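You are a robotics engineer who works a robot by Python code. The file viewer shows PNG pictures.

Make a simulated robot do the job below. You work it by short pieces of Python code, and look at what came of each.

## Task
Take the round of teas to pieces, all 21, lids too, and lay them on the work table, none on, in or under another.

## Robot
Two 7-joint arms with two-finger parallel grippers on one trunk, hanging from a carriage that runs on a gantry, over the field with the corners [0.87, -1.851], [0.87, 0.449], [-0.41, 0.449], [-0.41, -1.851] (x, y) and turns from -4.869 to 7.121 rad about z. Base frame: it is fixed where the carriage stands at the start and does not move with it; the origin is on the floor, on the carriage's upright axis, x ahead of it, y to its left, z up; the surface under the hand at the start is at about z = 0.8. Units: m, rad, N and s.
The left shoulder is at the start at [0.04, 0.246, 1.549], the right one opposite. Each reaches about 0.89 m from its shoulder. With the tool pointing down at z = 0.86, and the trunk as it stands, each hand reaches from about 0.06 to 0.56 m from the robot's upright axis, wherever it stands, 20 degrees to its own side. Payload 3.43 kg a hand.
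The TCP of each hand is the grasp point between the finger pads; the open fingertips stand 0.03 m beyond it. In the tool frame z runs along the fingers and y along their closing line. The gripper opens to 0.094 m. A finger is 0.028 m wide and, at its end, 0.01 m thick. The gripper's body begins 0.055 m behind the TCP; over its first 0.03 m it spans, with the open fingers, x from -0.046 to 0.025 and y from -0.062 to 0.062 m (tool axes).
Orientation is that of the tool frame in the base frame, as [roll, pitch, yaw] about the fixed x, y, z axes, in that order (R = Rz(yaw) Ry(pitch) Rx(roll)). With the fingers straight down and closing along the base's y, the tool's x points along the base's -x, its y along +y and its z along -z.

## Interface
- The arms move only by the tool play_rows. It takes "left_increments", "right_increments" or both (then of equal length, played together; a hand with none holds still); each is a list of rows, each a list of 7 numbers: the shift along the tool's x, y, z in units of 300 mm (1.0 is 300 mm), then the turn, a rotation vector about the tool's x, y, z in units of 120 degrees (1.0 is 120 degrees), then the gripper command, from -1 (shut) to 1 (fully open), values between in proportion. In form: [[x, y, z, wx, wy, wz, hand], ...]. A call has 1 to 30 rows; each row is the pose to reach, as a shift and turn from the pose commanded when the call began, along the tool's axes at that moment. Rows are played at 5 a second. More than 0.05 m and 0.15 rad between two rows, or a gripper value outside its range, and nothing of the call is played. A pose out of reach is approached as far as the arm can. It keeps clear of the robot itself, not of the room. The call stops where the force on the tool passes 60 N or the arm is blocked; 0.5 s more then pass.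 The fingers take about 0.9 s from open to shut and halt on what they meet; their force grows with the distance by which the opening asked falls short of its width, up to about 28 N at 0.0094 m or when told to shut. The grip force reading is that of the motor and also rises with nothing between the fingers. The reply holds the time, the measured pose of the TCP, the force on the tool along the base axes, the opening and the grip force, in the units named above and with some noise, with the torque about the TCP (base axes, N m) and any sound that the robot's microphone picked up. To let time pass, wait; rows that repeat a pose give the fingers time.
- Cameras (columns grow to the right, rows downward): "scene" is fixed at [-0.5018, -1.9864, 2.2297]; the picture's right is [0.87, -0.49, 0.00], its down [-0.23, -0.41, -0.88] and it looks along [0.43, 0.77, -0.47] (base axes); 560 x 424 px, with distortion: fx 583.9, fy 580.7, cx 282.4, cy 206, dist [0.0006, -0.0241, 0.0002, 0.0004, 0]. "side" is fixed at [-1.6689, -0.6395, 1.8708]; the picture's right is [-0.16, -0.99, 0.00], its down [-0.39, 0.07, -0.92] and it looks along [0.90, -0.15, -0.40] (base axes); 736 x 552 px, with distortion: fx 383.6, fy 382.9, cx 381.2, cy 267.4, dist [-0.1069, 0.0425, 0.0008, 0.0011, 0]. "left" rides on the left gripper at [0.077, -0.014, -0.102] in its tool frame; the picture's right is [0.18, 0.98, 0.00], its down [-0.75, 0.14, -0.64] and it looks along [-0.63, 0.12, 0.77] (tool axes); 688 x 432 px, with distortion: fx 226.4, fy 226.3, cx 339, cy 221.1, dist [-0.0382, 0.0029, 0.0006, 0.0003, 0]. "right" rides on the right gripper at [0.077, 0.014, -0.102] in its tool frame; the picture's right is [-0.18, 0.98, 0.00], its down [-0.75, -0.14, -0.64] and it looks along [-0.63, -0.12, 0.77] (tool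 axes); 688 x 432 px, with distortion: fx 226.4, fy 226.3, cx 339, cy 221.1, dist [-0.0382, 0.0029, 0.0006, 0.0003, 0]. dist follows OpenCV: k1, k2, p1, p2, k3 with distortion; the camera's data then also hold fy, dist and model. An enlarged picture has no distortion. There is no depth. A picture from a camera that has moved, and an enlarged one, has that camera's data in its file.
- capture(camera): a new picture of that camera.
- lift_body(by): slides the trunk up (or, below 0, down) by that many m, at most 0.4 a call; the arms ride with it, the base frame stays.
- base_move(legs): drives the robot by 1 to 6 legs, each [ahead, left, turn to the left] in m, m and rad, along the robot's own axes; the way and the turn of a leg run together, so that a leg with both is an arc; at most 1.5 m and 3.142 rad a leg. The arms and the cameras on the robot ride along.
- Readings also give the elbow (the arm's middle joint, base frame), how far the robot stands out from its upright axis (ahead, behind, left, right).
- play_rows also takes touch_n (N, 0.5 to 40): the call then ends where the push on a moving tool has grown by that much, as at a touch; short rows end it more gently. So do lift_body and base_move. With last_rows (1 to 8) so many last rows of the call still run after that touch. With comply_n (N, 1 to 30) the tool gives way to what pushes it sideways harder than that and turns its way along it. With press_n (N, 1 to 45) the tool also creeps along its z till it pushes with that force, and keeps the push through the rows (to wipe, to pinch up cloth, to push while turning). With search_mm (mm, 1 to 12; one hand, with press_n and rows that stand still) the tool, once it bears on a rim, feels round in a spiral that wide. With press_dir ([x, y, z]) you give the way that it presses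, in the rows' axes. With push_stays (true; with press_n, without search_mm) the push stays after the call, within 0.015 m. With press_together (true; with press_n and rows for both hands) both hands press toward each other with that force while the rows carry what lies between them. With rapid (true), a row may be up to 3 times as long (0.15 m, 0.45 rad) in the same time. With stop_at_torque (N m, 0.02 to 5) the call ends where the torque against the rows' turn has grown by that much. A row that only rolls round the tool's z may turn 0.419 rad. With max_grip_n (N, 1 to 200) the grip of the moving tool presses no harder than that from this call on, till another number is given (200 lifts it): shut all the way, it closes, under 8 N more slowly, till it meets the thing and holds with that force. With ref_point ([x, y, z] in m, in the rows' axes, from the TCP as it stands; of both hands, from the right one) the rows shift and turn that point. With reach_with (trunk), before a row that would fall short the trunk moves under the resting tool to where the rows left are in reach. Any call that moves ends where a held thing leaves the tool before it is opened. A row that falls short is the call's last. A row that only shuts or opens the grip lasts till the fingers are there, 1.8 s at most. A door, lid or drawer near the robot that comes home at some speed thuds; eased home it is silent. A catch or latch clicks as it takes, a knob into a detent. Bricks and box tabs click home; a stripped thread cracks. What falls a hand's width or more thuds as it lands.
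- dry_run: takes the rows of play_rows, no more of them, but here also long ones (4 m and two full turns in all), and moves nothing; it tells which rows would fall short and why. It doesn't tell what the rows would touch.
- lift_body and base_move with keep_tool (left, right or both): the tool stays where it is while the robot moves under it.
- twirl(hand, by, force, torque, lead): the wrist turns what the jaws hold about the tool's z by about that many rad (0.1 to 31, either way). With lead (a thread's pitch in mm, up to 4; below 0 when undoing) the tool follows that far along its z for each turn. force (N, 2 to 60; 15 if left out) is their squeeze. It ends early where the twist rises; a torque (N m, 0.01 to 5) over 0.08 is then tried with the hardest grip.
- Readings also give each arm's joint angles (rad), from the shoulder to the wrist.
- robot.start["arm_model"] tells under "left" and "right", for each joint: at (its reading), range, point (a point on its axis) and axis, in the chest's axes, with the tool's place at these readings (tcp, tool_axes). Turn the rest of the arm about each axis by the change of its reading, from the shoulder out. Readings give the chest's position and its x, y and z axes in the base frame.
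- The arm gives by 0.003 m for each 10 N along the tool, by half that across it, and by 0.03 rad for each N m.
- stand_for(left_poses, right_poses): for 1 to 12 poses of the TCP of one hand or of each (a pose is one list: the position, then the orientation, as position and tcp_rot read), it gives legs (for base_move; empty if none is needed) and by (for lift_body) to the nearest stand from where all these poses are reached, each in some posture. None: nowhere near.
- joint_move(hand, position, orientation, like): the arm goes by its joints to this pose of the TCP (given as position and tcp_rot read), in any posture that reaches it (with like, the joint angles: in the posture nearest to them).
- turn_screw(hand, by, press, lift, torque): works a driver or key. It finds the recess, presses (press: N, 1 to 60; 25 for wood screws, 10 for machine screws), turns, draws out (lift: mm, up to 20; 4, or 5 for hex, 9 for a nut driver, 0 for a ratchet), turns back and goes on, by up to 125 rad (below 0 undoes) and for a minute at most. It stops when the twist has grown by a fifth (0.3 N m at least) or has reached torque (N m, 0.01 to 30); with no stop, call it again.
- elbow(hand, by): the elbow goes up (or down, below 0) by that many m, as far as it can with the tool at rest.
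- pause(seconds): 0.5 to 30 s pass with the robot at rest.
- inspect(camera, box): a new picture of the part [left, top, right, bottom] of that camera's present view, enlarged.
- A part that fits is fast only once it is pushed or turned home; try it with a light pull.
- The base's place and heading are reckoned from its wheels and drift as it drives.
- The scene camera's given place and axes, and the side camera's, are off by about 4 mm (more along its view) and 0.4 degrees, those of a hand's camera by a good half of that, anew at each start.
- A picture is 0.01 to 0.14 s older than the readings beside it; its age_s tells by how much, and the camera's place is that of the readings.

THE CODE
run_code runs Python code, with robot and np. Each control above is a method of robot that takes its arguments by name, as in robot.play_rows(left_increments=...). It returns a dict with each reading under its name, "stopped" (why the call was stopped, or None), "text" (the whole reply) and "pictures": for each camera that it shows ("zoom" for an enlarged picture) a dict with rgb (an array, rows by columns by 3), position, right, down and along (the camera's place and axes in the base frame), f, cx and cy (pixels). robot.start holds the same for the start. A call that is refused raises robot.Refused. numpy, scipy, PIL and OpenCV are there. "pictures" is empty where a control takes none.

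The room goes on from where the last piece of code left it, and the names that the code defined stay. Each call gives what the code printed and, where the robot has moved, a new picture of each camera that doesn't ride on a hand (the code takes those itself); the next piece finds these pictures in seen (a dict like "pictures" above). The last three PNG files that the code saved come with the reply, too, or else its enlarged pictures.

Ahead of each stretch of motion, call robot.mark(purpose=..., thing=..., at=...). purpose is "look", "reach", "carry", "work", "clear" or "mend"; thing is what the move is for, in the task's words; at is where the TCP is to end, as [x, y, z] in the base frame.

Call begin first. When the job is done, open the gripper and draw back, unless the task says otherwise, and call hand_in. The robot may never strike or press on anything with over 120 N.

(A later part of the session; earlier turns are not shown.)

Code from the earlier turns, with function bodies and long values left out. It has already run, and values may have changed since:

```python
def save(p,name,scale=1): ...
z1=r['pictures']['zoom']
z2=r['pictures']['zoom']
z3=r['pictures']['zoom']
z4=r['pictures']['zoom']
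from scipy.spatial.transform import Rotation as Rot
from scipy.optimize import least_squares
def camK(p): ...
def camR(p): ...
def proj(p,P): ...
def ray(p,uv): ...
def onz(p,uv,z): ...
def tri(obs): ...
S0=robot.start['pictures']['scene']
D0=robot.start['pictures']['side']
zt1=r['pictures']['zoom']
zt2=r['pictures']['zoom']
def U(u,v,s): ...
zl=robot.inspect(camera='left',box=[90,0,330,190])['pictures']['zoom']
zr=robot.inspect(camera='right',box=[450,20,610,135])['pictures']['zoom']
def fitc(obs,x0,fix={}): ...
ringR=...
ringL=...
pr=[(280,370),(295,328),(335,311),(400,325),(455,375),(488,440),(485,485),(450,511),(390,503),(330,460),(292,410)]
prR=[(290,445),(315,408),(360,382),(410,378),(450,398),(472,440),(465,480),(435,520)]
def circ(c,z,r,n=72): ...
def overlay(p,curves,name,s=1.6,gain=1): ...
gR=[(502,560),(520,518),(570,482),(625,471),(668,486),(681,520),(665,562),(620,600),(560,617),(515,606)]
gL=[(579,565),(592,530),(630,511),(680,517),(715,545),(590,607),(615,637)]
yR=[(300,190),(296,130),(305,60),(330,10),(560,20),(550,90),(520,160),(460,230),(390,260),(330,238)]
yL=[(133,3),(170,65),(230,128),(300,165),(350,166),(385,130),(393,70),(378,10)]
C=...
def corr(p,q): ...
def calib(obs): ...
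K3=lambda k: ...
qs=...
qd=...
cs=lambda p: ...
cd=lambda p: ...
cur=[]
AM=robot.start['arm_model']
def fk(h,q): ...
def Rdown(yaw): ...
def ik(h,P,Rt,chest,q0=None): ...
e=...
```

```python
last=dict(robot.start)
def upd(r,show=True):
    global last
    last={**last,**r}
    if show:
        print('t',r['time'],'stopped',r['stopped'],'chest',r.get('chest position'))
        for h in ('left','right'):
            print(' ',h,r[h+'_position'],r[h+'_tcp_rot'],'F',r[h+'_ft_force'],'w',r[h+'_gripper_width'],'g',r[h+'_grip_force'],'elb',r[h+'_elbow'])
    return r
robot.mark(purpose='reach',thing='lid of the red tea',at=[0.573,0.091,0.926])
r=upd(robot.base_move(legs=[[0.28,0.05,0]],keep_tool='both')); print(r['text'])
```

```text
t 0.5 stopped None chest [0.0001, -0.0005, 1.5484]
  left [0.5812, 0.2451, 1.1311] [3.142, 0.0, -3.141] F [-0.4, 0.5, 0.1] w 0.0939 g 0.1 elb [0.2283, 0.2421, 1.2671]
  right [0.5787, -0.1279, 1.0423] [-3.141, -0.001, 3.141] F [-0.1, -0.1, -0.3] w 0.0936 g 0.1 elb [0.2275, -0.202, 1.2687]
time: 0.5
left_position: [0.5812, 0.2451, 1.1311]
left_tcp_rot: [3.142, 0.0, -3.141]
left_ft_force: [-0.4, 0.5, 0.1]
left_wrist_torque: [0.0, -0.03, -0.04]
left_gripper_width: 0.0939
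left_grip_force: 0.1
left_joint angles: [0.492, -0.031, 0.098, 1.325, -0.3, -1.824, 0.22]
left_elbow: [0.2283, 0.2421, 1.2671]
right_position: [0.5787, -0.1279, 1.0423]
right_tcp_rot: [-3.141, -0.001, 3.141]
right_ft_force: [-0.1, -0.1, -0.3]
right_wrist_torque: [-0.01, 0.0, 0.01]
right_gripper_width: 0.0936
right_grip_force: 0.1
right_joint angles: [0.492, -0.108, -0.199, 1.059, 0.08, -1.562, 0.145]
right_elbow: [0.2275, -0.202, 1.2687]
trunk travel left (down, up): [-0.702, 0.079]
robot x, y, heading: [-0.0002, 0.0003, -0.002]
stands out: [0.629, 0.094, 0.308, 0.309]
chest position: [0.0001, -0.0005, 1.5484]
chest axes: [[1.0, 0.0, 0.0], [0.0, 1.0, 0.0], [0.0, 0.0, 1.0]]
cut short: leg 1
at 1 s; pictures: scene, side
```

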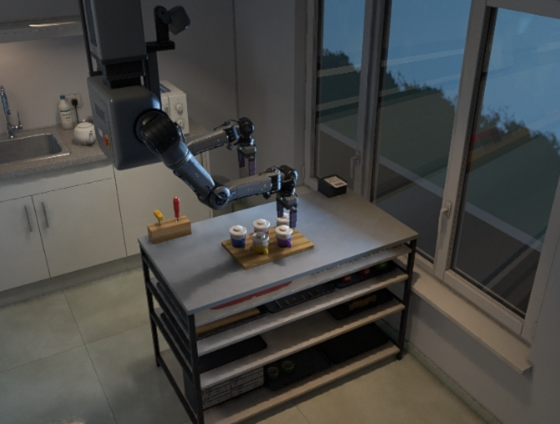

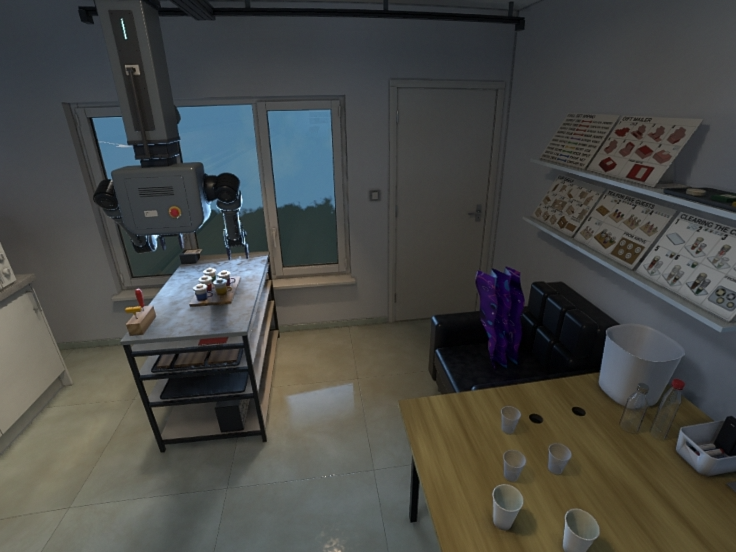

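```python
def pose(h):
    return np.array(last[h+'_position'],float), Rot.from_euler('xyz',last[h+'_tcp_rot']).as_matrix()
def gcmd(w): return float(np.clip(2*w/0.094-1,-1,1))
GW={'left':0.094,'right':0.094}
def mkrows(h,seq):
    P0,R0=pose(h); rows=[]
    for P,R,w in seq:
        rows.append([*(R0.T@(np.array(P)-P0)/0.3),*(Rot.from_matrix(R0.T@R).as_rotvec()/(2*np.pi/3)),gcmd(w)])
    return [[float(v) for v in r] for r in rows]
def path(wps,rad=0.04,vmax=0.2,acc=0.45,vend=0.0,vstart=0.0,slow=None):
    """rounded polyline sampled at 5 Hz; returns points and the fraction of the way"""
    W=[np.array(w,float) for w in wps]; pts=[W[0]]
    rads=rad if hasattr(rad,'__len__') else [rad]*(len(W)-2)
    for i in range(1,len(W)-1):
        a,b=W[i-1]-W[i],W[i+1]-W[i]; la,lb=np.linalg.norm(a),np.linalg.norm(b)
        ra=min(rads[i-1],la*(0.95 if i==1 else 0.5)); rb=min(rads[i-1],lb*(0.95 if i==len(W)-2 else 0.5))
        A,B=W[i]+a/la*ra,W[i]+b/lb*rb
        for t in np.linspace(0,1,25): pts.append((1-t)**2*A+2*t*(1-t)*W[i]+t*t*B)
    pts.append(W[-1]); pts=np.array(pts)
    s=np.r_[0,np.cumsum(np.linalg.norm(np.diff(pts,axis=0),axis=1))]; L=s[-1]
    ss=np.linspace(0,L,400); Q=np.stack([np.interp(ss,s,pts[:,k]) for k in range(3)],1); ds=ss[1]
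    v=np.minimum(vmax,np.minimum(np.sqrt(vstart**2+2*acc*ss),np.sqrt(vend**2+2*acc*0.6*(L-ss))))
    if slow:
        for (s0,s1,vs) in slow:
            s0=s0 if s0>=0 else L+s0; s1=s1 if s1>0 else L+s1
            d=np.maximum(0,np.maximum(s0-ss,ss-s1)); v=np.minimum(v,np.sqrt(vs**2+2*acc*d))
    t=np.r_[0,np.cumsum(ds/np.maximum((v[1:]+v[:-1])/2,1e-3))]
    n=max(1,int(np.ceil(t[-1]/0.2))); tt=np.linspace(0,t[-1],n+1)[1:]
    return np.stack([np.interp(tt,t,Q[:,k]) for k in range(3)],1), np.interp(tt,t,ss)/L
def sm(x): x=np.clip(x,0,1); return x*x*(3-2*x)
def mkseq(h,wps,R1=None,w1=None,rspan=(0,1),wspan=(0,1),**kw):
    P0,R0=pose(h); R1=R0 if R1 is None else R1; w0=GW[h]; w1=w0 if w1 is None else w1
    Q,f=path([P0]+list(wps),**kw); rv=Rot.from_matrix(R0.T@R1).as_rotvec()
    return [(q,R0@Rot.from_rotvec(rv*np.clip((a-rspan[0])/(rspan[1]-rspan[0]),0,1)).as_matrix(),w0+(w1-w0)*np.clip((a-wspan[0])/(wspan[1]-wspan[0]),0,1)) for q,a in zip(Q,f)]
def play(h,seq,show=True,**kw):
    r=robot.play_rows(**{h+'_increments':mkrows(h,seq)},**kw); GW[h]=seq[-1][2]
    upd(r,False)
    if show:
        print(h,'t',r['time'],'stop',r['stopped'],'P',r[h+'_position'],r[h+'_tcp_rot'],'F',r[h+'_ft_force'],'w',r[h+'_gripper_width'],'g',r[h+'_grip_force'],'elb',r[h+'_elbow'],'chest z',r['chest position'][2])
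        ex=[l for l in r['text'].split('\n') if not l.startswith(('left_','right_','time','trunk','robot x','stands','chest'))]
        if ex: print('   ',ex)
    return r
def dry(h,seq):
    r=robot.dry_run(**{h+'_increments':mkrows(h,seq)}); return r['text']
robot.mark(purpose='reach',thing='lid of the blue tea',at=[0.453,0.091,0.926])
r=upd(robot.lift_body(by=-0.10))
seq=mkseq('left',[(0.453,0.091,1.0),(0.453,0.091,0.96)],R1=Rdown(0),w1=0.062,rad=0.05)
print(len(seq),dry('left',seq))
play('left',seq)
zb=robot.inspect(camera='left',box=[220,60,460,250])['pictures']['zoom']
lb=robot.capture(camera='left')['pictures']['left']
cur=[circ(C['blue'],z,r) for z,r in [(.893,.0385),(.9045,.019)]]
overlay(zb,cur,'z1.png',1.6); save(lb,'z2.png',1.5)
```

```text
t 2.3 stopped None chest [0.0006, -0.0007, 1.4483]
  left [0.5843, 0.2456, 1.0326] [3.142, 0.0, -3.141] F [0.5, 0.1, 0.0] w 0.0939 g 0.1 elb [0.2258, 0.2384, 1.165]
  right [0.5785, -0.1285, 0.9427] [-3.141, -0.001, 3.141] F [0.3, 0.8, 0.4] w 0.0936 g 0.0 elb [0.2267, -0.2056, 1.1661]
9 every row is in reach
left t 4.8 stop None P [0.4504, 0.0911, 0.9601] [-3.14, -0.002, -3.14] F [-0.3, 1.0, 0.6] w 0.0624 g 0.0 elb [0.1123, 0.2113, 1.1175] chest z 1.4482
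    ["left joints allow a turn about the tool's z of: [1.571, -3.665]"]
at 5 s; pictures: scene, side, z1.png, z2.png
```

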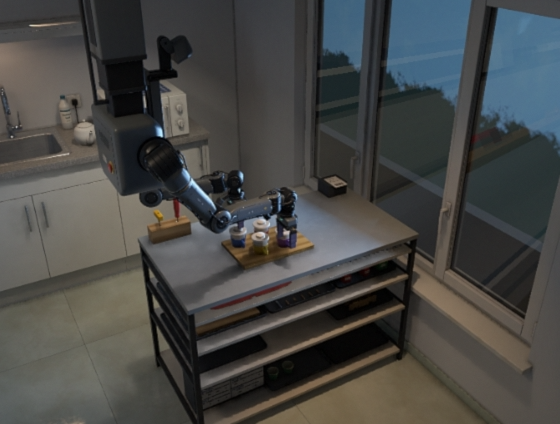

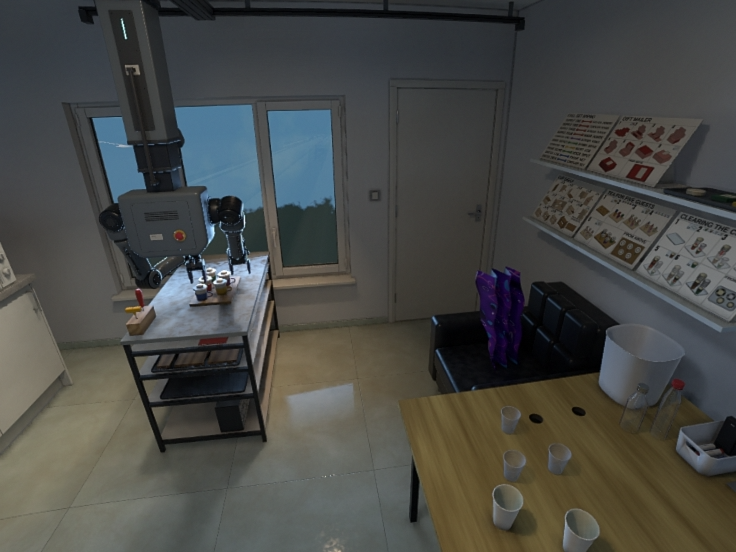

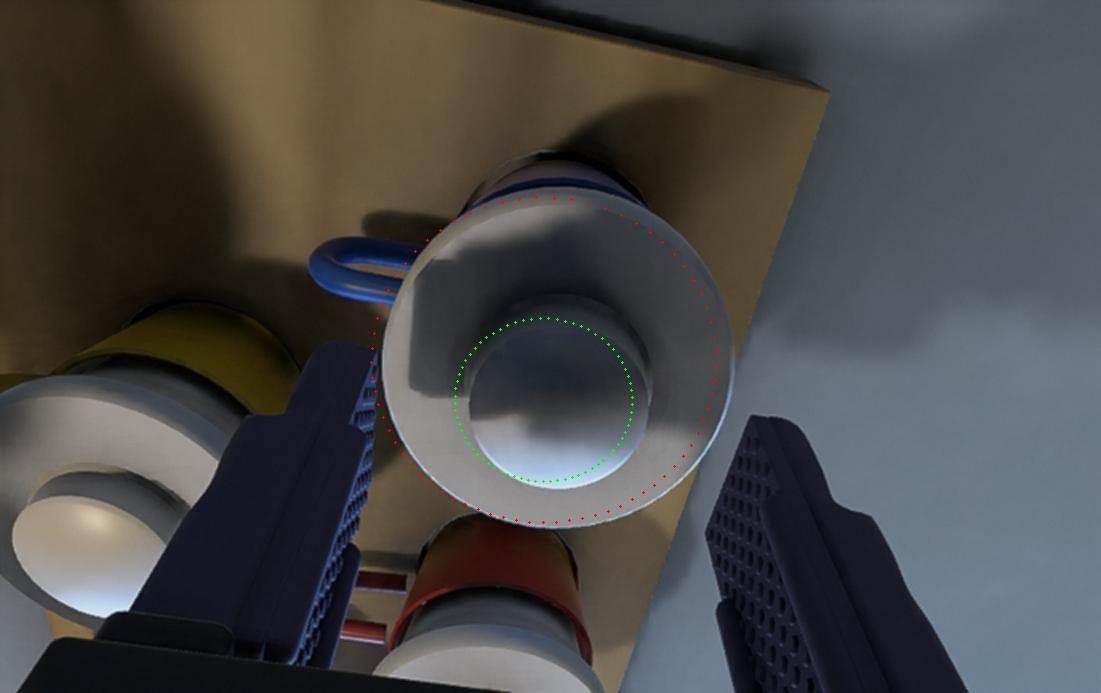

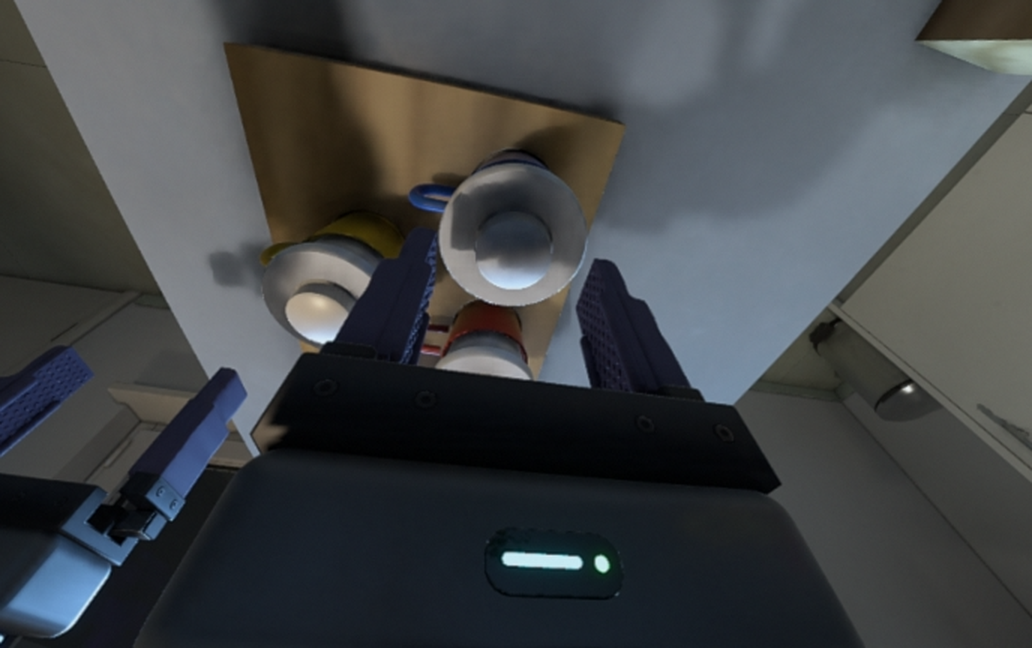

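```python
bk=[(470,405),(490,460),(555,489),(620,462),(646,405),(625,350),(560,323),(495,348)]
br=[(383,360),(410,455),(480,512),(560,527),(650,500),(712,430),(728,360),(700,272),(560,197),(420,262)]
print(fitc([(zb,1.6,bk)],[.453,.091,.9045,.019],fix={'z':.9045}),fitc([(zb,1.6,br)],[.453,.091,.893,.0385],fix={'z':.893}))
def tipcurves(h,w):
    P,R=pose(h); out=[]
    for sgn in (-1,1):
        c=[[x,sgn*w/2,0.03] for x in np.linspace(-.014,.014,15)]+[[x,sgn*(w/2+.01),0.03] for x in np.linspace(-.014,.014,15)]+[[x,sgn*w/2,z] for x in(-.014,.014) for z in np.linspace(0,.03,10)]
        out.append(P+np.array(c)@R.T)
    return out
overlay(zb,tipcurves('left',0.0624),'z1.png',1.6,gain=2)
zq=robot.inspect(camera='side',box=[180,255,222,300])['pictures']['zoom']
overlay(cd(zq),tipcurves('left',0.0624)+[circ(C['blue'],.893,.0385)],'z2.png',1.4,gain=1.5)
zq2=robot.inspect(camera='right',box=[420,0,688,200])['pictures']['zoom']; save(zq2,'z3.png',1.5)
```

```text
(array([0.4538, 0.0943, 0.9045, 0.0192]), 0.0003) (array([0.4535, 0.0936, 0.893 , 0.039 ]), 0.0003)
at 5 s; pictures: z1.png, z2.png, z3.png
```

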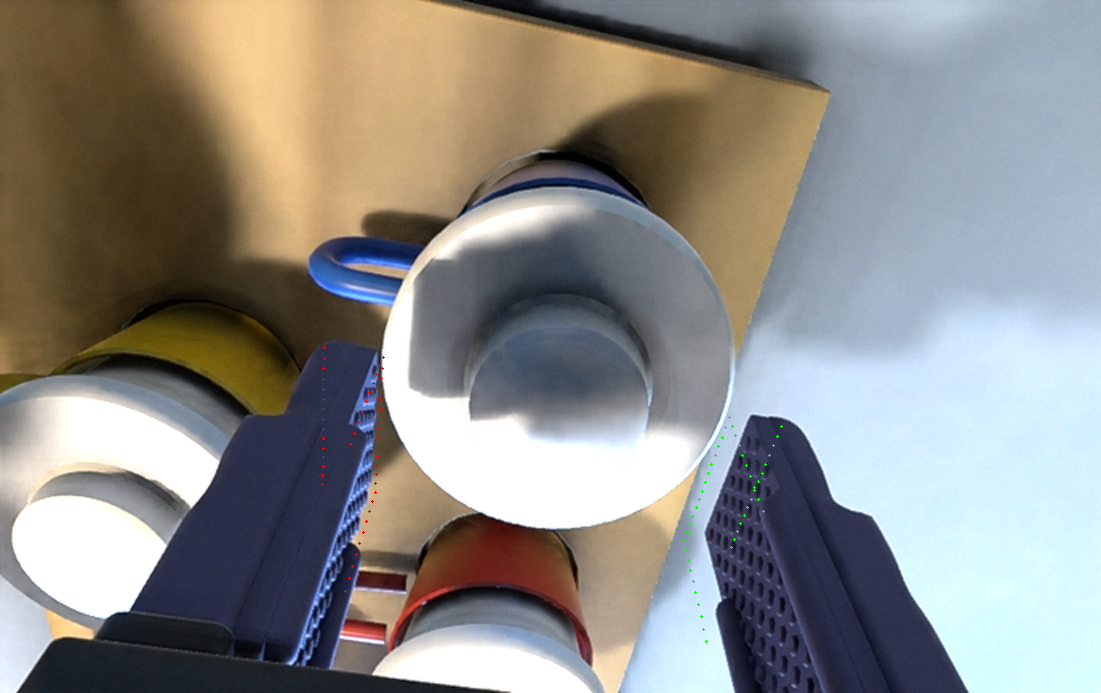

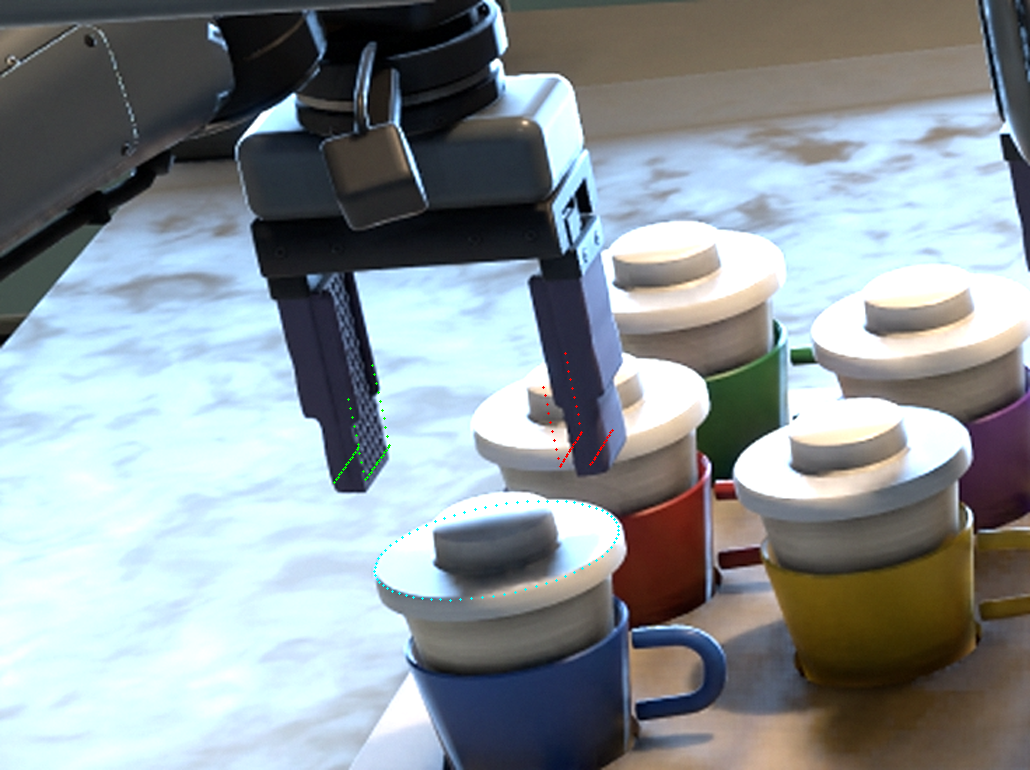

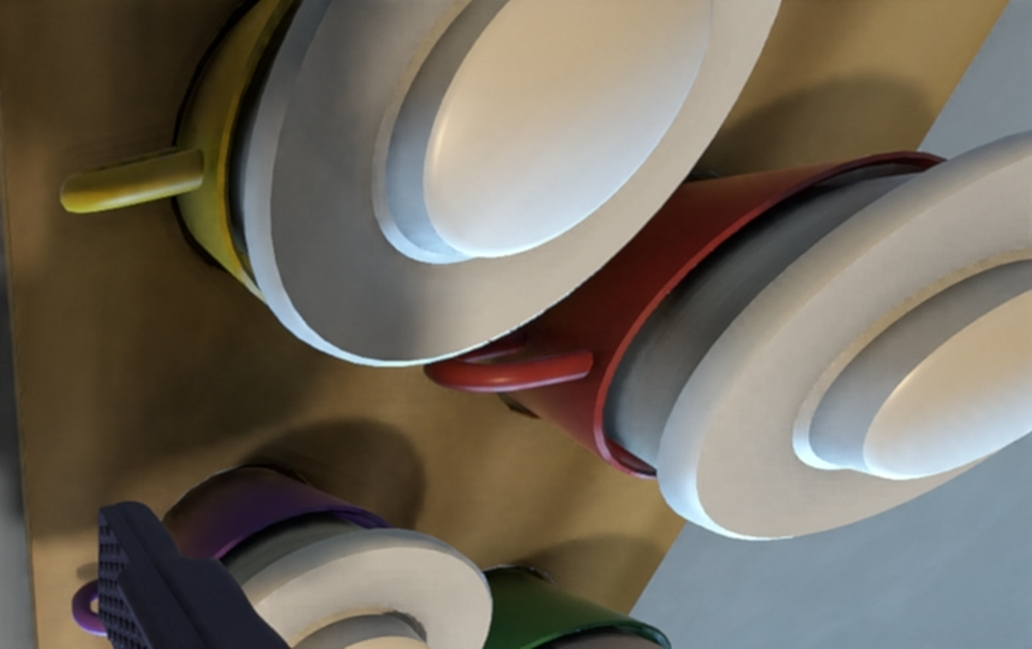

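```python
C['blue']=np.array([.4537,.0928])
seq=mkseq('left',[(*C['blue'],0.945),(*C['blue'],0.9275)],R1=Rdown(0),w1=0.052,vmax=0.025,rad=0.01)
play('left',seq,touch_n=4)
def grip(h,n,w=0.0):
    P,R=pose(h)
    return play(h,[(P,R,w)],max_grip_n=n)
grip('left',12)
zq=robot.inspect(camera='side',box=[180,265,222,303])['pictures']['zoom']; save(zq,'z1.png',1.4)
zb=robot.inspect(camera='left',box=[220,60,460,250])['pictures']['zoom']; save(zb,'z2.png',1.4)
```

```text
left t 7.0 stop stopped in row 7 (left hand): the force on the tool changed by as much as was asked; the commanded pose now lies on the row's line, as far along as the tool got P [0.4551, 0.0926, 0.9287] [-3.142, -0.002, -3.141] F [0.6, 0.7, 0.9] w 0.0577 g 0.2 elb [0.1173, 0.2145, 1.119] chest z 1.4482
    ["left joints allow a turn about the tool's z of: [4.538, -3.84]", "stopped in row 7 (left hand): the force on the tool changed by as much as was asked; the commanded pose now lies on the row's line, as far along as the tool got"]
left t 8.4 stop None P [0.4544, 0.0918, 0.9291] [-3.14, 0.0, -3.141] F [0.9, 0.0, 2.3] w 0.0374 g 10.1 elb [0.1141, 0.2143, 1.1162] chest z 1.4482
    ["left joints allow a turn about the tool's z of: [4.538, -3.84]"]
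at 8 s; pictures: scene, side, z1.png, z2.png
```

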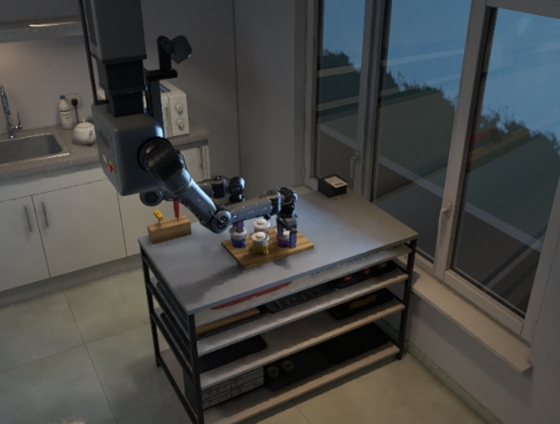

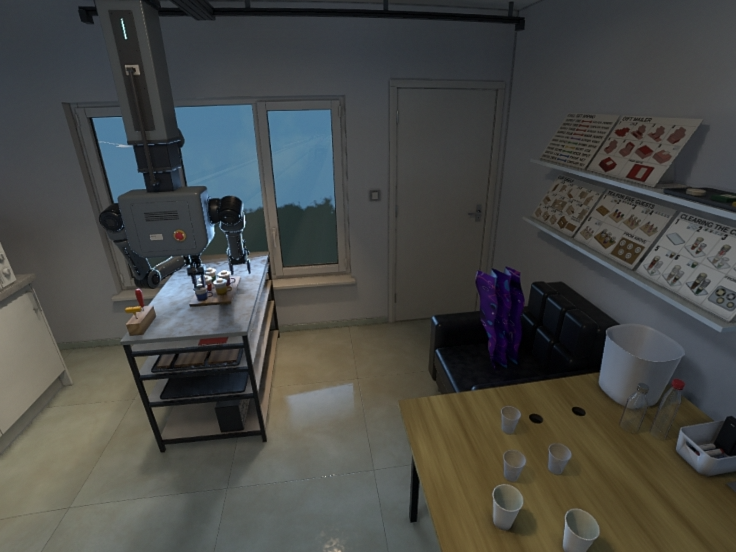

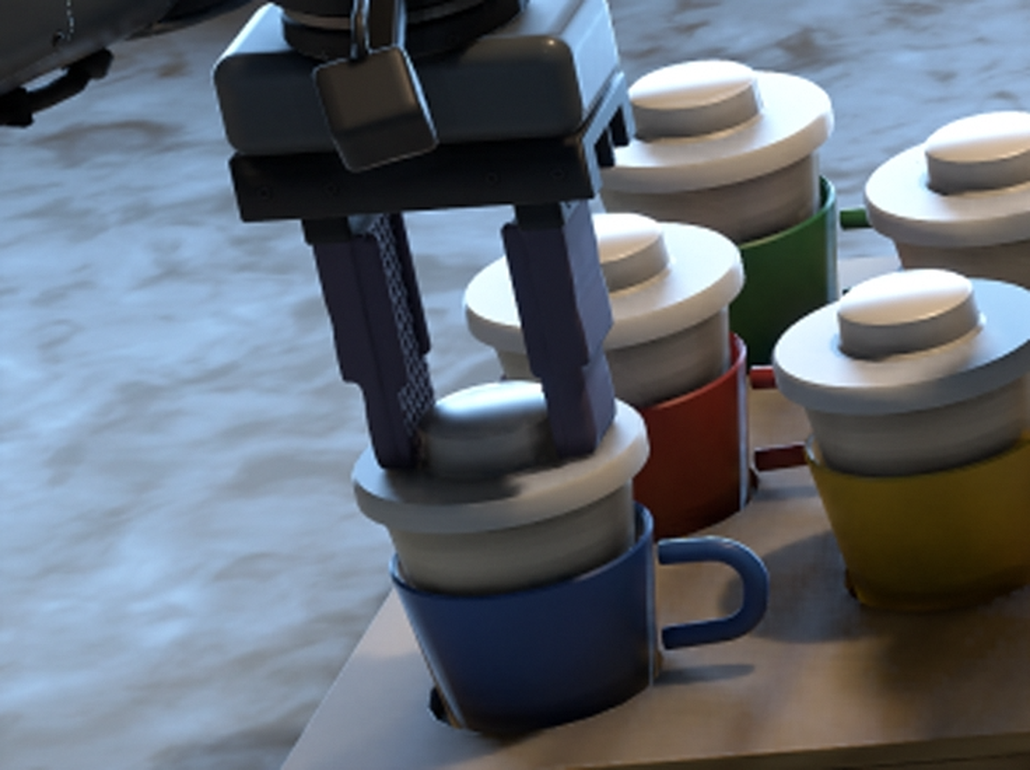

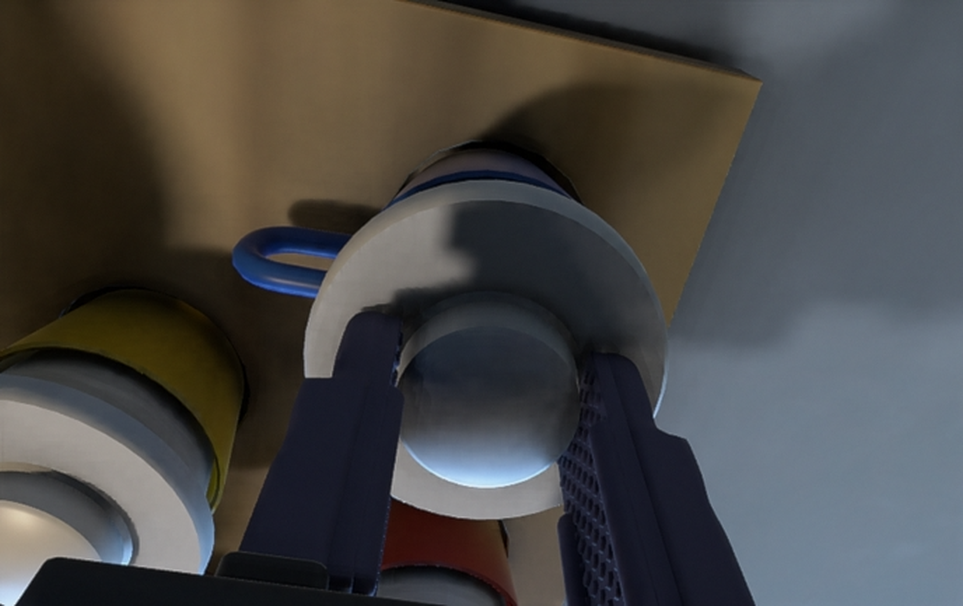

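```python
robot.mark(purpose='carry',thing='lid of the blue tea',at=[0.22,0.19,0.845])
P,R=pose('left')
seq=mkseq('left',[(P[0],P[1],P[2]+0.045)],vmax=0.07,acc=0.15)
play('left',seq)
zq=robot.inspect(camera='side',box=[180,265,222,303])['pictures']['zoom']; save(zq,'z1.png',1.4)
zb=robot.inspect(camera='left',box=[220,60,460,250])['pictures']['zoom']; save(zb,'z2.png',1.4)
zq2=robot.inspect(camera='scene',box=[220,205,270,255])['pictures']['zoom']; save(zq2,'z3.png',1.6)
```

```text
left t 10.1 stop None P [0.4553, 0.0929, 0.972] [-3.142, 0.0, -3.141] F [-0.4, -0.1, -0.1] w 0.0376 g 9.9 elb [0.1167, 0.2093, 1.1168] chest z 1.4482
    ["left joints allow a turn about the tool's z of: [0.524, -3.491]"]
at 10 s; pictures: scene, side, z1.png, z2.png, z3.png
```

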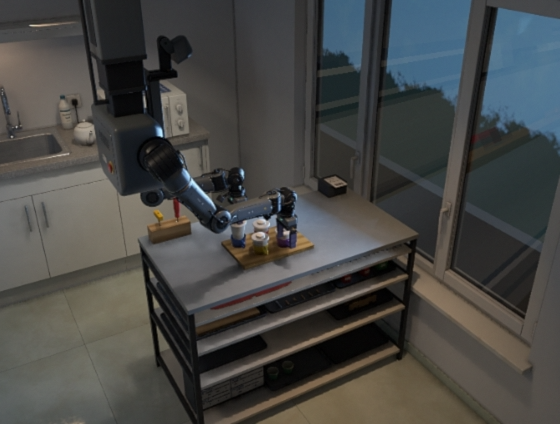

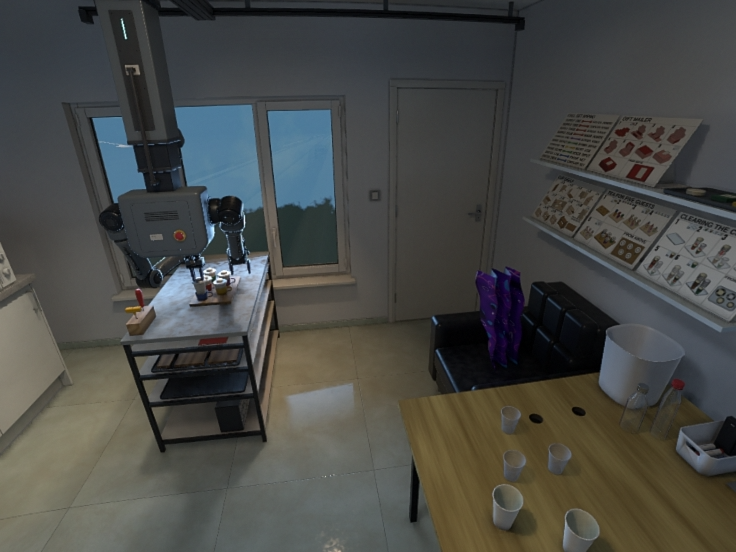

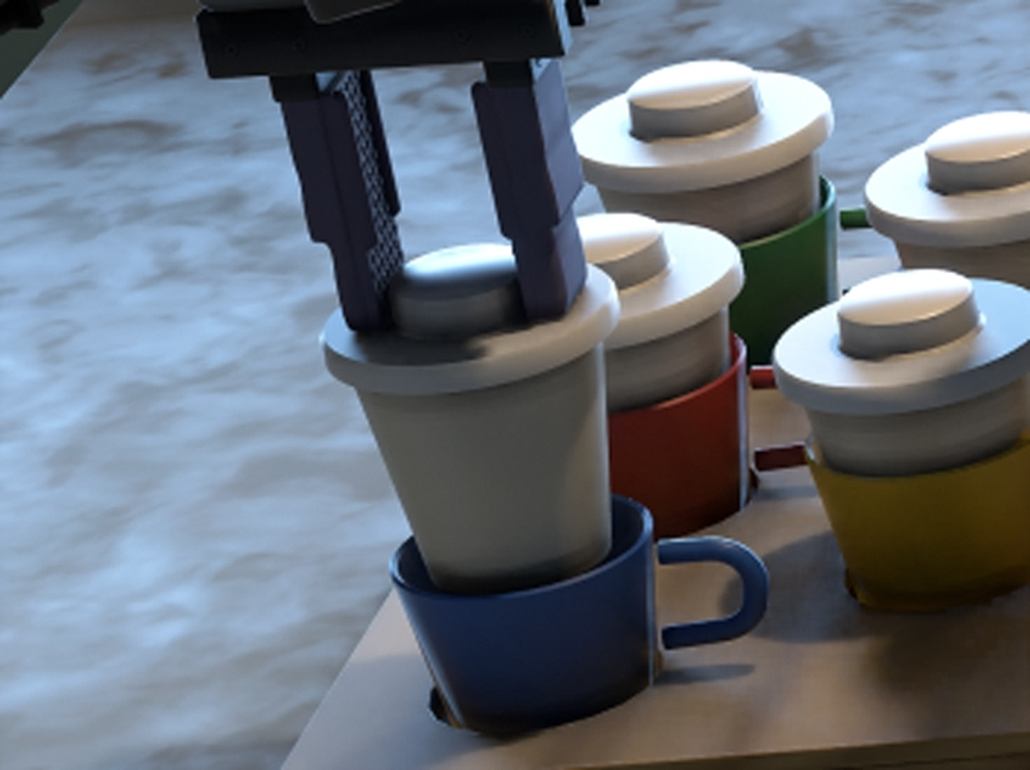

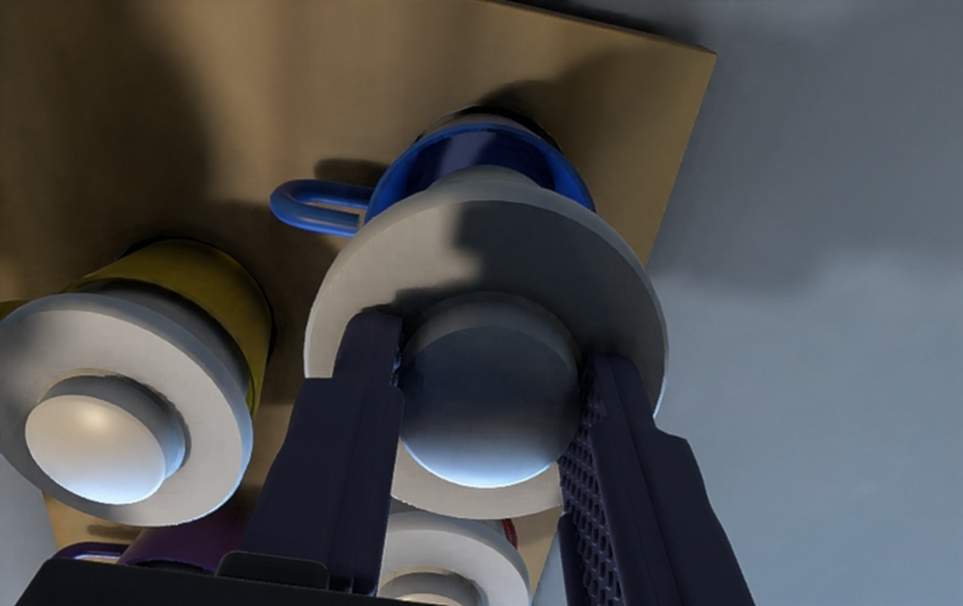

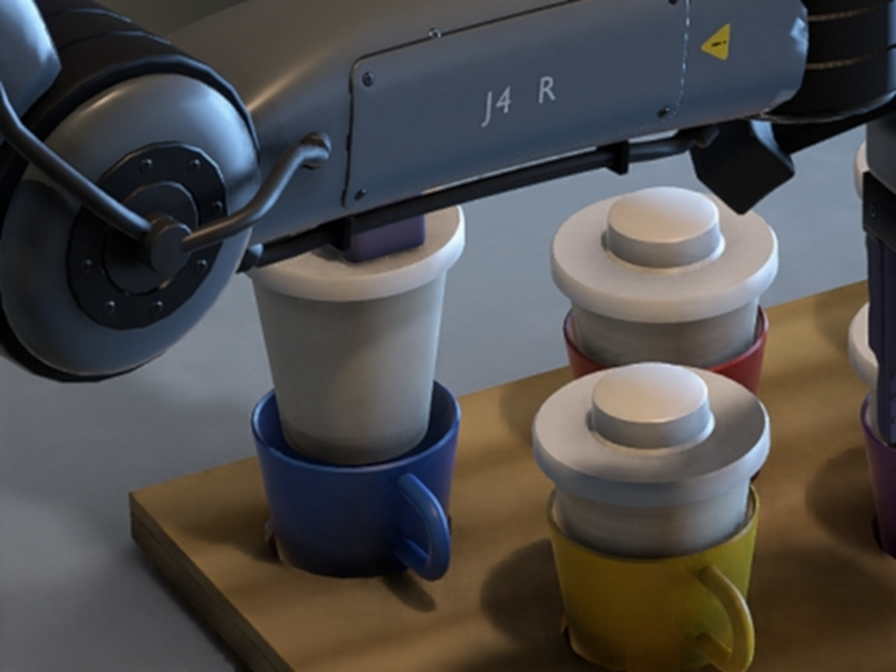

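```python
# refine fixed cameras: true heights are about 4 mm over the first model
DZ=0.004
def sh(p): 
    o=dict(p); o['position']=np.array(p['position'])+[0,0,DZ]; return o
cs=lambda p:sh(corr(p,qs)); cd=lambda p:sh(corr(p,qd))
P,R=pose('left'); top=P[2]-0.0305
cur=[circ(P,top,.039),circ(P,top-.009,.039),circ(P,top-.009,.0345),circ(P,top-.073,.025),circ(C['blue'],.867,.0355)]
overlay(cd(zq),cur,'z1.png',1.4,gain=1.4); overlay(cs(zq2),cur,'z2.png',1.6,gain=1.4)
ze=robot.inspect(camera='scene',box=[180,250,340,345])['pictures']['zoom']
overlay(cs(ze),[np.c_[np.linspace(.08,1.2,113),np.full(113,-.224),np.full(113,.8)]],'z3.png',1.8,gain=1.6)
def Rside(phi,t):
    z=np.array([np.cos(phi)*np.cos(t),np.sin(phi)*np.cos(t),-np.sin(t)]); x=np.array([-np.cos(phi)*np.sin(t),-np.sin(phi)*np.sin(t),-np.cos(t)])
    return np.c_[x,np.cross(z,x),z]
d=np.radians
for chest in [np.array([0,0,1.448]),np.array([.2,-.08,1.40]),np.array([.22,-.05,1.38])]:
  print(chest)
  for phi in (90,70):
    for x in (.25,.36,.47,.58,.69):
        Rt=Rside(d(phi),d(15)); e,q,pts=ik('right',np.array([x,-.165,.835])-.012*Rt[:,2],Rt,chest,q0=np.array([.1,.5,-.3,1.1,.8,-.5,.5])); print(' R',phi,x,round(e,4),q.round(2),pts[3].round(2))
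  for P_ in [(.25,-.165,.905),(.47,-.165,.905),(.69,-.165,.905),(.693,.092,.86),(.7,.3,.84),(.25,.1,.84)]:
        e,q,pts=ik('left',np.array(P_),Rdown(0),chest); print(' L',P_,round(e,4),q.round(2),pts[3].round(2))
```

```text
[0.    0.    1.448]
 R 90 0.25 0.0 [ 0.06  0.48 -0.42  0.84 -1.42  0.43 -0.69] [ 0.09 -0.39  1.14]
 R 90 0.36 0.0 [ 0.51  0.59 -1.38  0.81 -0.65  1.05 -0.01] [ 0.19 -0.41  1.19]
 R 90 0.47 0.0092 [ 0.67  0.25 -1.73  0.18  0.    1.42  0.65] [ 0.24 -0.3   1.18]
 R 90 0.58 0.0603 [ 0.78  0.23 -1.75  0.18  0.    1.31  0.76] [ 0.27 -0.29  1.21]
 R 90 0.69 0.1184 [ 0.88  0.21 -1.77  0.18  0.    1.2   0.85] [ 0.3  -0.29  1.23]
 R 70 0.25 0.0 [-0.25  0.25  0.18  1.03 -1.42  0.17 -0.67] [-0.01 -0.34  1.12]
 R 70 0.36 0.0 [ 0.09  0.27  0.11  0.68 -1.42  0.13 -0.7 ] [ 0.1  -0.34  1.13]
 R 70 0.47 0.0 [ 0.48  0.47 -1.1   0.64 -0.51  0.94  0.17] [ 0.2  -0.37  1.18]
 R 70 0.58 0.028 [ 0.69  0.23 -1.48  0.18  0.    1.14  0.74] [ 0.26 -0.29  1.19]
 R 70 0.69 0.0848 [ 0.8   0.2  -1.53  0.18  0.    1.01  0.85] [ 0.28 -0.28  1.21]
 L (0.25, -0.165, 0.905) 0.0 [ 0.09 -0.19 -1.11  1.37  0.12 -1.58  1.  ] [0.08 0.16 1.12]
 L (0.47, -0.165, 0.905) 0.0178 [ 0.63 -0.35 -0.75  0.67 -0.65 -1.25  1.42] [0.24 0.11 1.21]
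 L (0.69, -0.165, 0.905) 0.1177 [ 0.88 -0.35 -0.52  0.36 -0.36 -1.03  0.95] [0.3  0.11 1.27]
 L (0.693, 0.092, 0.86) 0.0612 [ 0.92 -0.19 -0.14  0.18  0.   -1.    0.23] [0.32 0.18 1.27]
 L (0.7, 0.3, 0.84) 0.0641 [ 0.9   0.06  0.05  0.18  0.   -0.97 -0.08] [0.32 0.27 1.26]
 L (0.25, 0.1, 0.84) 0.0 [-0.31  0.21 -0.57  1.78 -0.01 -1.4   0.62] [-0.04  0.3   1.12]
[ 0.2  -0.08  1.4 ]
 R 90 0.25 0.0 [-0.56  0.67 -0.54  1.61 -0.86  0.42 -0.45] [ 0.12 -0.53  1.15]
 R 90 0.36 0.0 [-0.41  0.31 -0.06  1.42 -1.42  0.09 -0.53] [ 0.14 -0.43  1.09]
 R 90 0.47 0.0 [-0.1   0.33 -0.16  1.21 -1.42  0.13 -0.45] [ 0.24 -0.43  1.08]
 R 90 0.58 0.0 [ 0.3   0.31 -0.35  0.77 -1.42  0.24 -0.51] [ 0.36 -0.42  1.1 ]
 R 90 0.69 0.0 [ 0.77  0.34 -1.57  0.57 -0.43  1.11  0.36] [ 0.47 -0.41  1.16]
 R 70 0.25 0.0 [-0.68  0.74 -0.73  1.66 -0.26  0.57 -0.24] [ 0.09 -0.54  1.18]
 R 70 0.36 0.0 [-0.58  0.58 -0.43  1.64 -0.63  0.43 -0.23] [ 0.1  -0.5   1.14]
 R 70 0.47 0.0 [-0.37  0.32 -0.13  1.46 -1.04  0.23 -0.31] [ 0.15 -0.43  1.09]
 R 70 0.58 0.0 [-0.05  0.13  0.11  1.13 -1.3  -0.01 -0.43] [ 0.25 -0.37  1.06]
 R 70 0.69 0.0 [ 0.39  0.09  0.29  0.48 -1.34 -0.19 -0.7 ] [ 0.4  -0.36  1.1 ]
 L (0.25, -0.165, 0.905) 0.0 [-0.02  0.18 -1.52  1.93 -0.05 -1.75  1.57] [0.24 0.2  1.06]
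 L (0.47, -0.165, 0.905) 0.0 [ 0.01 -0.03 -0.94  1.71 -0.07 -1.75  1.01] [0.26 0.13 1.06]
 L (0.69, -0.165, 0.905) 0.0 [ 0.44 -0.3  -0.56  1.05 -0.03 -1.58  0.66] [0.4  0.05 1.12]
 L (0.693, 0.092, 0.86) 0.0 [ 0.2  -0.03 -0.11  1.39 -0.24 -1.59  0.36] [0.34 0.15 1.07]
 L (0.7, 0.3, 0.84) 0.0 [ 0.27  0.11  0.31  1.22 -0.39 -1.5   0.07] [0.36 0.21 1.08]
 L (0.25, 0.1, 0.84) 0.0 [-0.85  0.57 -0.69  2.18  0.54 -1.16  0.35] [0.03 0.33 1.19]
[ 0.22 -0.05  1.38]
 R 90 0.25 0.0 [-0.61  0.84 -0.63  1.71 -0.7   0.51 -0.38] [ 0.14 -0.54  1.17]
 R 90 0.36 0.0 [-0.49  0.39 -0.04  1.53 -1.42  0.17 -0.5 ] [ 0.14 -0.42  1.09]
 R 90 0.47 0.0 [-0.19  0.42 -0.14  1.35 -1.42  0.2  -0.39] [ 0.23 -0.43  1.07]
 R 90 0.58 0.0 [ 0.18  0.41 -0.33  1.01 -1.42  0.28 -0.4 ] [ 0.35 -0.42  1.08]
 R 90 0.69 0.0 [ 0.72  0.48 -1.34  0.74 -0.76  0.99  0.09] [ 0.47 -0.42  1.15]
 R 70 0.25 0.0 [-0.74  0.85 -0.75  1.73 -0.17  0.62 -0.2 ] [ 0.11 -0.54  1.19]
 R 70 0.36 0.0 [-0.67  0.68 -0.4   1.72 -0.58  0.48 -0.2 ] [ 0.11 -0.5   1.15]
 R 70 0.47 0.0 [-0.46  0.39 -0.08  1.57 -1.05  0.27 -0.27] [ 0.15 -0.42  1.08]
 R 70 0.58 0.0 [-0.14  0.2   0.12  1.28 -1.32  0.04 -0.34] [ 0.24 -0.37  1.05]
 R 70 0.69 0.0 [ 0.25  0.12  0.27  0.79 -1.42 -0.16 -0.52] [ 0.37 -0.34  1.06]
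 L (0.25, -0.165, 0.905) 0.0 [-0.01  0.08 -1.58  1.89 -0.05 -1.81  1.63] [0.26 0.19 1.04]
 L (0.47, -0.165, 0.905) 0.0 [ 0.03 -0.08 -1.02  1.71 -0.06 -1.8   1.08] [0.29 0.14 1.04]
 L (0.69, -0.165, 0.905) 0.0 [ 0.43 -0.33 -0.62  1.1  -0.03 -1.63  0.72] [0.41 0.07 1.1 ]
 L (0.693, 0.092, 0.86) 0.0 [ 0.15 -0.05 -0.17  1.5  -0.24 -1.66  0.42] [0.34 0.17 1.05]
 L (0.7, 0.3, 0.84) 0.0 [ 0.19  0.05  0.3   1.4  -0.4  -1.59  0.09] [0.35 0.22 1.05]
 L (0.25, 0.1, 0.84) 0.0 [-0.9   0.38 -0.78  2.2   1.01 -1.09 -0.19] [0.02 0.3  1.16]
at 10 s; pictures: z1.png, z2.png, z3.png
```

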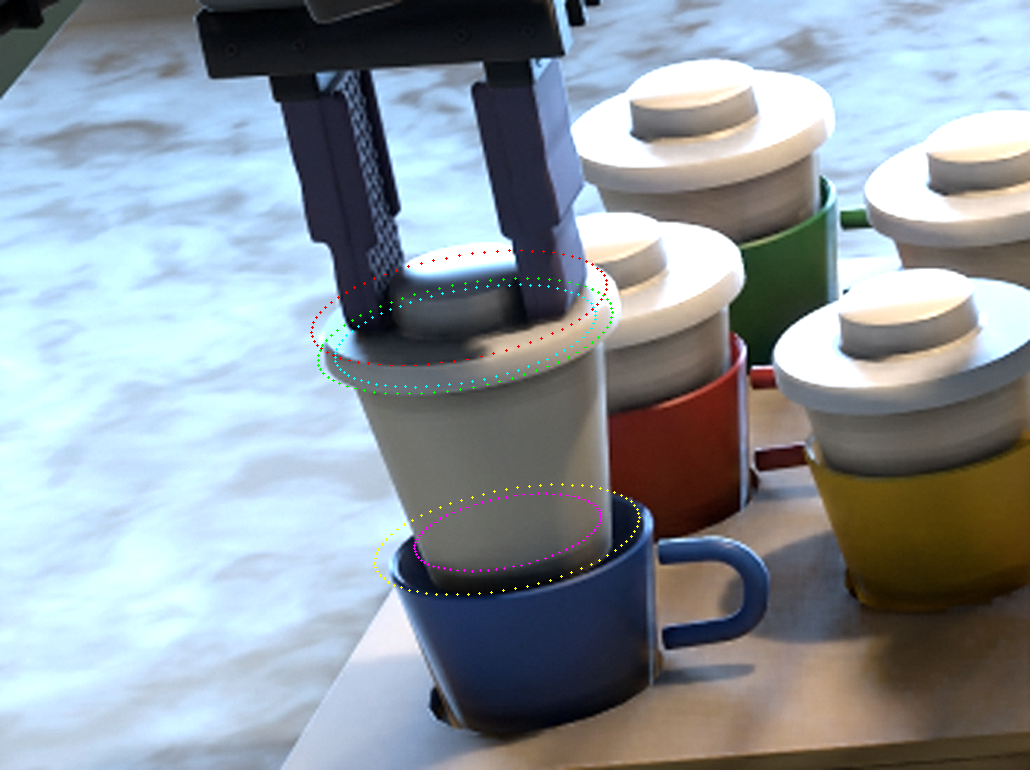

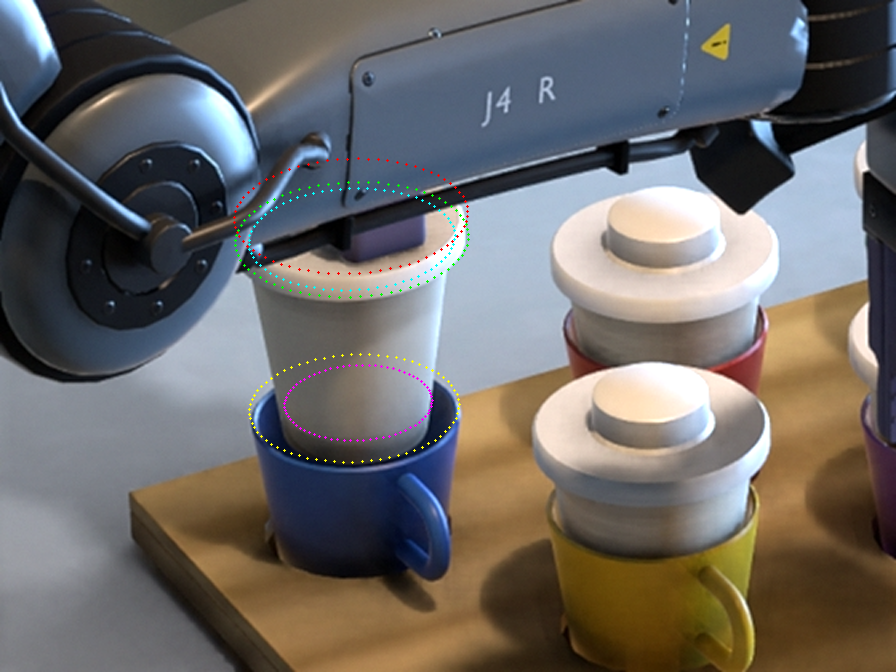

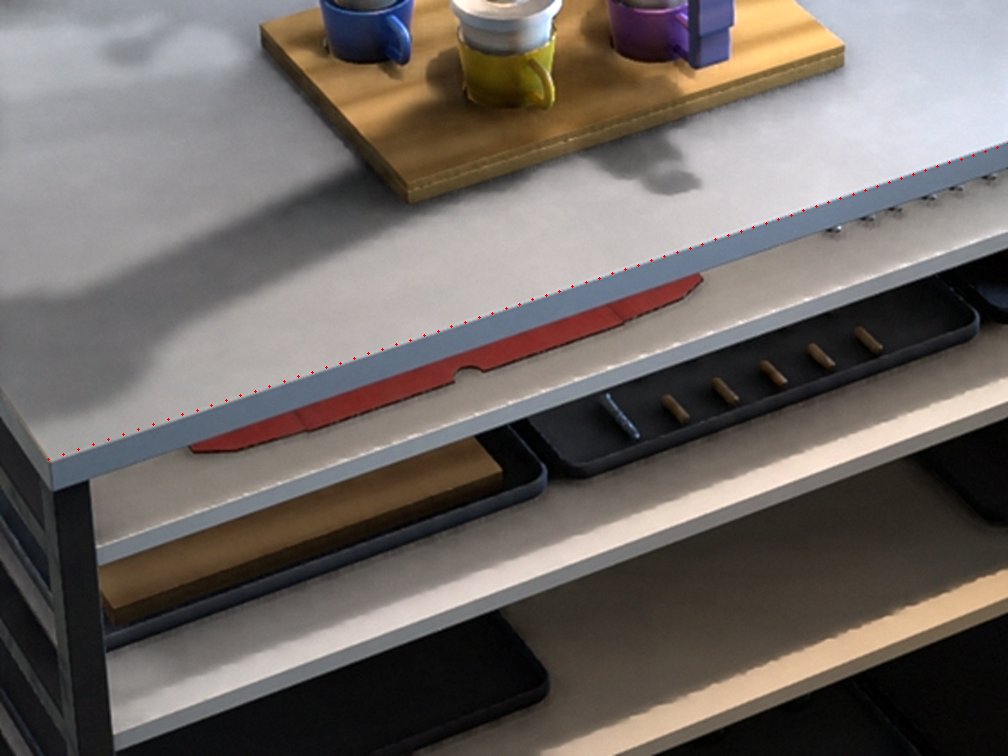

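```python
def limit(seq,h,dmax=0.046,amax=0.135):
    # resample so that no row is too long
    P,R=pose(h); w=GW[h]; out=[]
    for Q,S,v in seq:
        rv=Rot.from_matrix(R.T@S).as_rotvec(); n=int(np.ceil(max(np.linalg.norm(Q-P)/dmax,np.linalg.norm(rv)/amax,1e-6)))
        for i in range(1,n+1): out.append((P+(Q-P)*i/n,R@Rot.from_rotvec(rv*i/n).as_matrix(),w+(v-w)*i/n))
        P,R,w=Q,S,v
    return out
def pad(a,n,h=None,front=0):
    if front: P,R=pose(h); a=[(P,R,GW[h])]*front+list(a)
    return list(a)+[a[-1]]*(n-len(a))
def report(r,h):
    print(h,'t',r['time'],'P',r[h+'_position'],r[h+'_tcp_rot'],'F',r[h+'_ft_force'],'T',r[h+'_wrist_torque'],'w',r[h+'_gripper_width'],'g',r[h+'_grip_force'],'elb',r[h+'_elbow'])
def extra(r):
    ex=[l for l in r['text'].split('\n') if not l.startswith(('left_','right_','time','trunk','robot x','stands','chest')) and 'joints allow' not in l]
    if ex: print('   ',ex)
def play2(sl,sr,dryrun=False,**kw):
    n=max(len(sl),len(sr)); sl,sr=pad(sl,n),pad(sr,n)
    a=dict(left_increments=mkrows('left',sl),right_increments=mkrows('right',sr))
    if dryrun: return robot.dry_run(**a)['text']
    r=robot.play_rows(**a,**kw); GW['left'],GW['right']=sl[-1][2],sr[-1][2]; upd(r,False)
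    report(r,'left');report(r,'right');extra(r); print('    chest',r['chest position']); return r
# crude hand model (tool axes)
HB=np.array([[x,y,z] for x in(-.014,.014) for y in(-.06,-.047,.047,.06) for z in(.03,0,-.03)]+[[x,y,z] for x in(-.046,-.01,.025) for y in(-.065,-.03,0,.03,.065) for z in(-.055,-.085,-.115)]+[[x,y,z] for x in(.06,.105) for y in(-.035,0,.035) for z in(-.09,-.135)]+[[.055*np.cos(a),.055*np.sin(a),z] for a in np.arange(8)*np.pi/4 for z in(-.15,-.2,-.25)])
def boxd(X,lo,hi): return np.linalg.norm(np.maximum(0,np.maximum(np.array(lo)-X,X-np.array(hi))),axis=1)
def clear(seq,cyl=()):
    out=[]
    for P,R,w in seq:
        X=P+HB@R.T; dd=min(boxd(X,(.08,-.226,0),(1.26,.41,.8)).min(),boxd(X,(.395,-.09,0),(.75,.153,.823)).min())
        for (cx,cy,r,zt) in cyl: dd=min(dd,np.hypot(np.maximum(0,np.hypot(X[:,0]-cx,X[:,1]-cy)-r),np.maximum(0,X[:,2]-zt)).min())
        out.append(dd)
    return np.round(out,3)
YC=-0.165
RS=Rside(d(85),d(15))
def rgrip(x,y=None): return np.array([x,YC if y is None else y,.84])-.012*RS[:,2]
G=rgrip(.25)
sr=limit(mkseq('right',[(.42,-.22,.93),G-.075*RS[:,2]+[0,0,.005],G],R1=RS,rspan=(0,.78),rad=[.1,.05],vmax=.13),'right')
P,R=pose('left')
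sl=mkseq('left',[(P[0],P[1],0.995),(.25,YC,.995),(.25,YC,.975)],R1=Rdown(0),rad=[.03,.03],vmax=.11,acc=.2)
print(len(sr),len(sl)); print(clear(sr,[(*C[k],.04,.912) for k in C]))
print(play2(sl,sr,dryrun=True))
```

```text
31 20
[0.034 0.034 0.038 0.042 0.045 0.051 0.058 0.068 0.078 0.085 0.084 0.082 0.08  0.079 0.077 0.075 0.073 0.071 0.069 0.068 0.066 0.064 0.062 0.061
 0.06  0.059 0.048 0.036 0.028 0.023 0.022]
Traceback (most recent call last):
  File "code16", line 42, in <module>
    print(play2(sl,sr,dryrun=True))
          ~~~~~^^^^^^^^^^^^^^^^^^^
  File "code16", line 21, in play2
    if dryrun: return robot.dry_run(**a)['text']
                      ~~~~~~~~~~~~~^^^^^
Refused: the rows must be a list of 1 to 30 entries
at 10 s; pictures: none, as the robot has not moved
```

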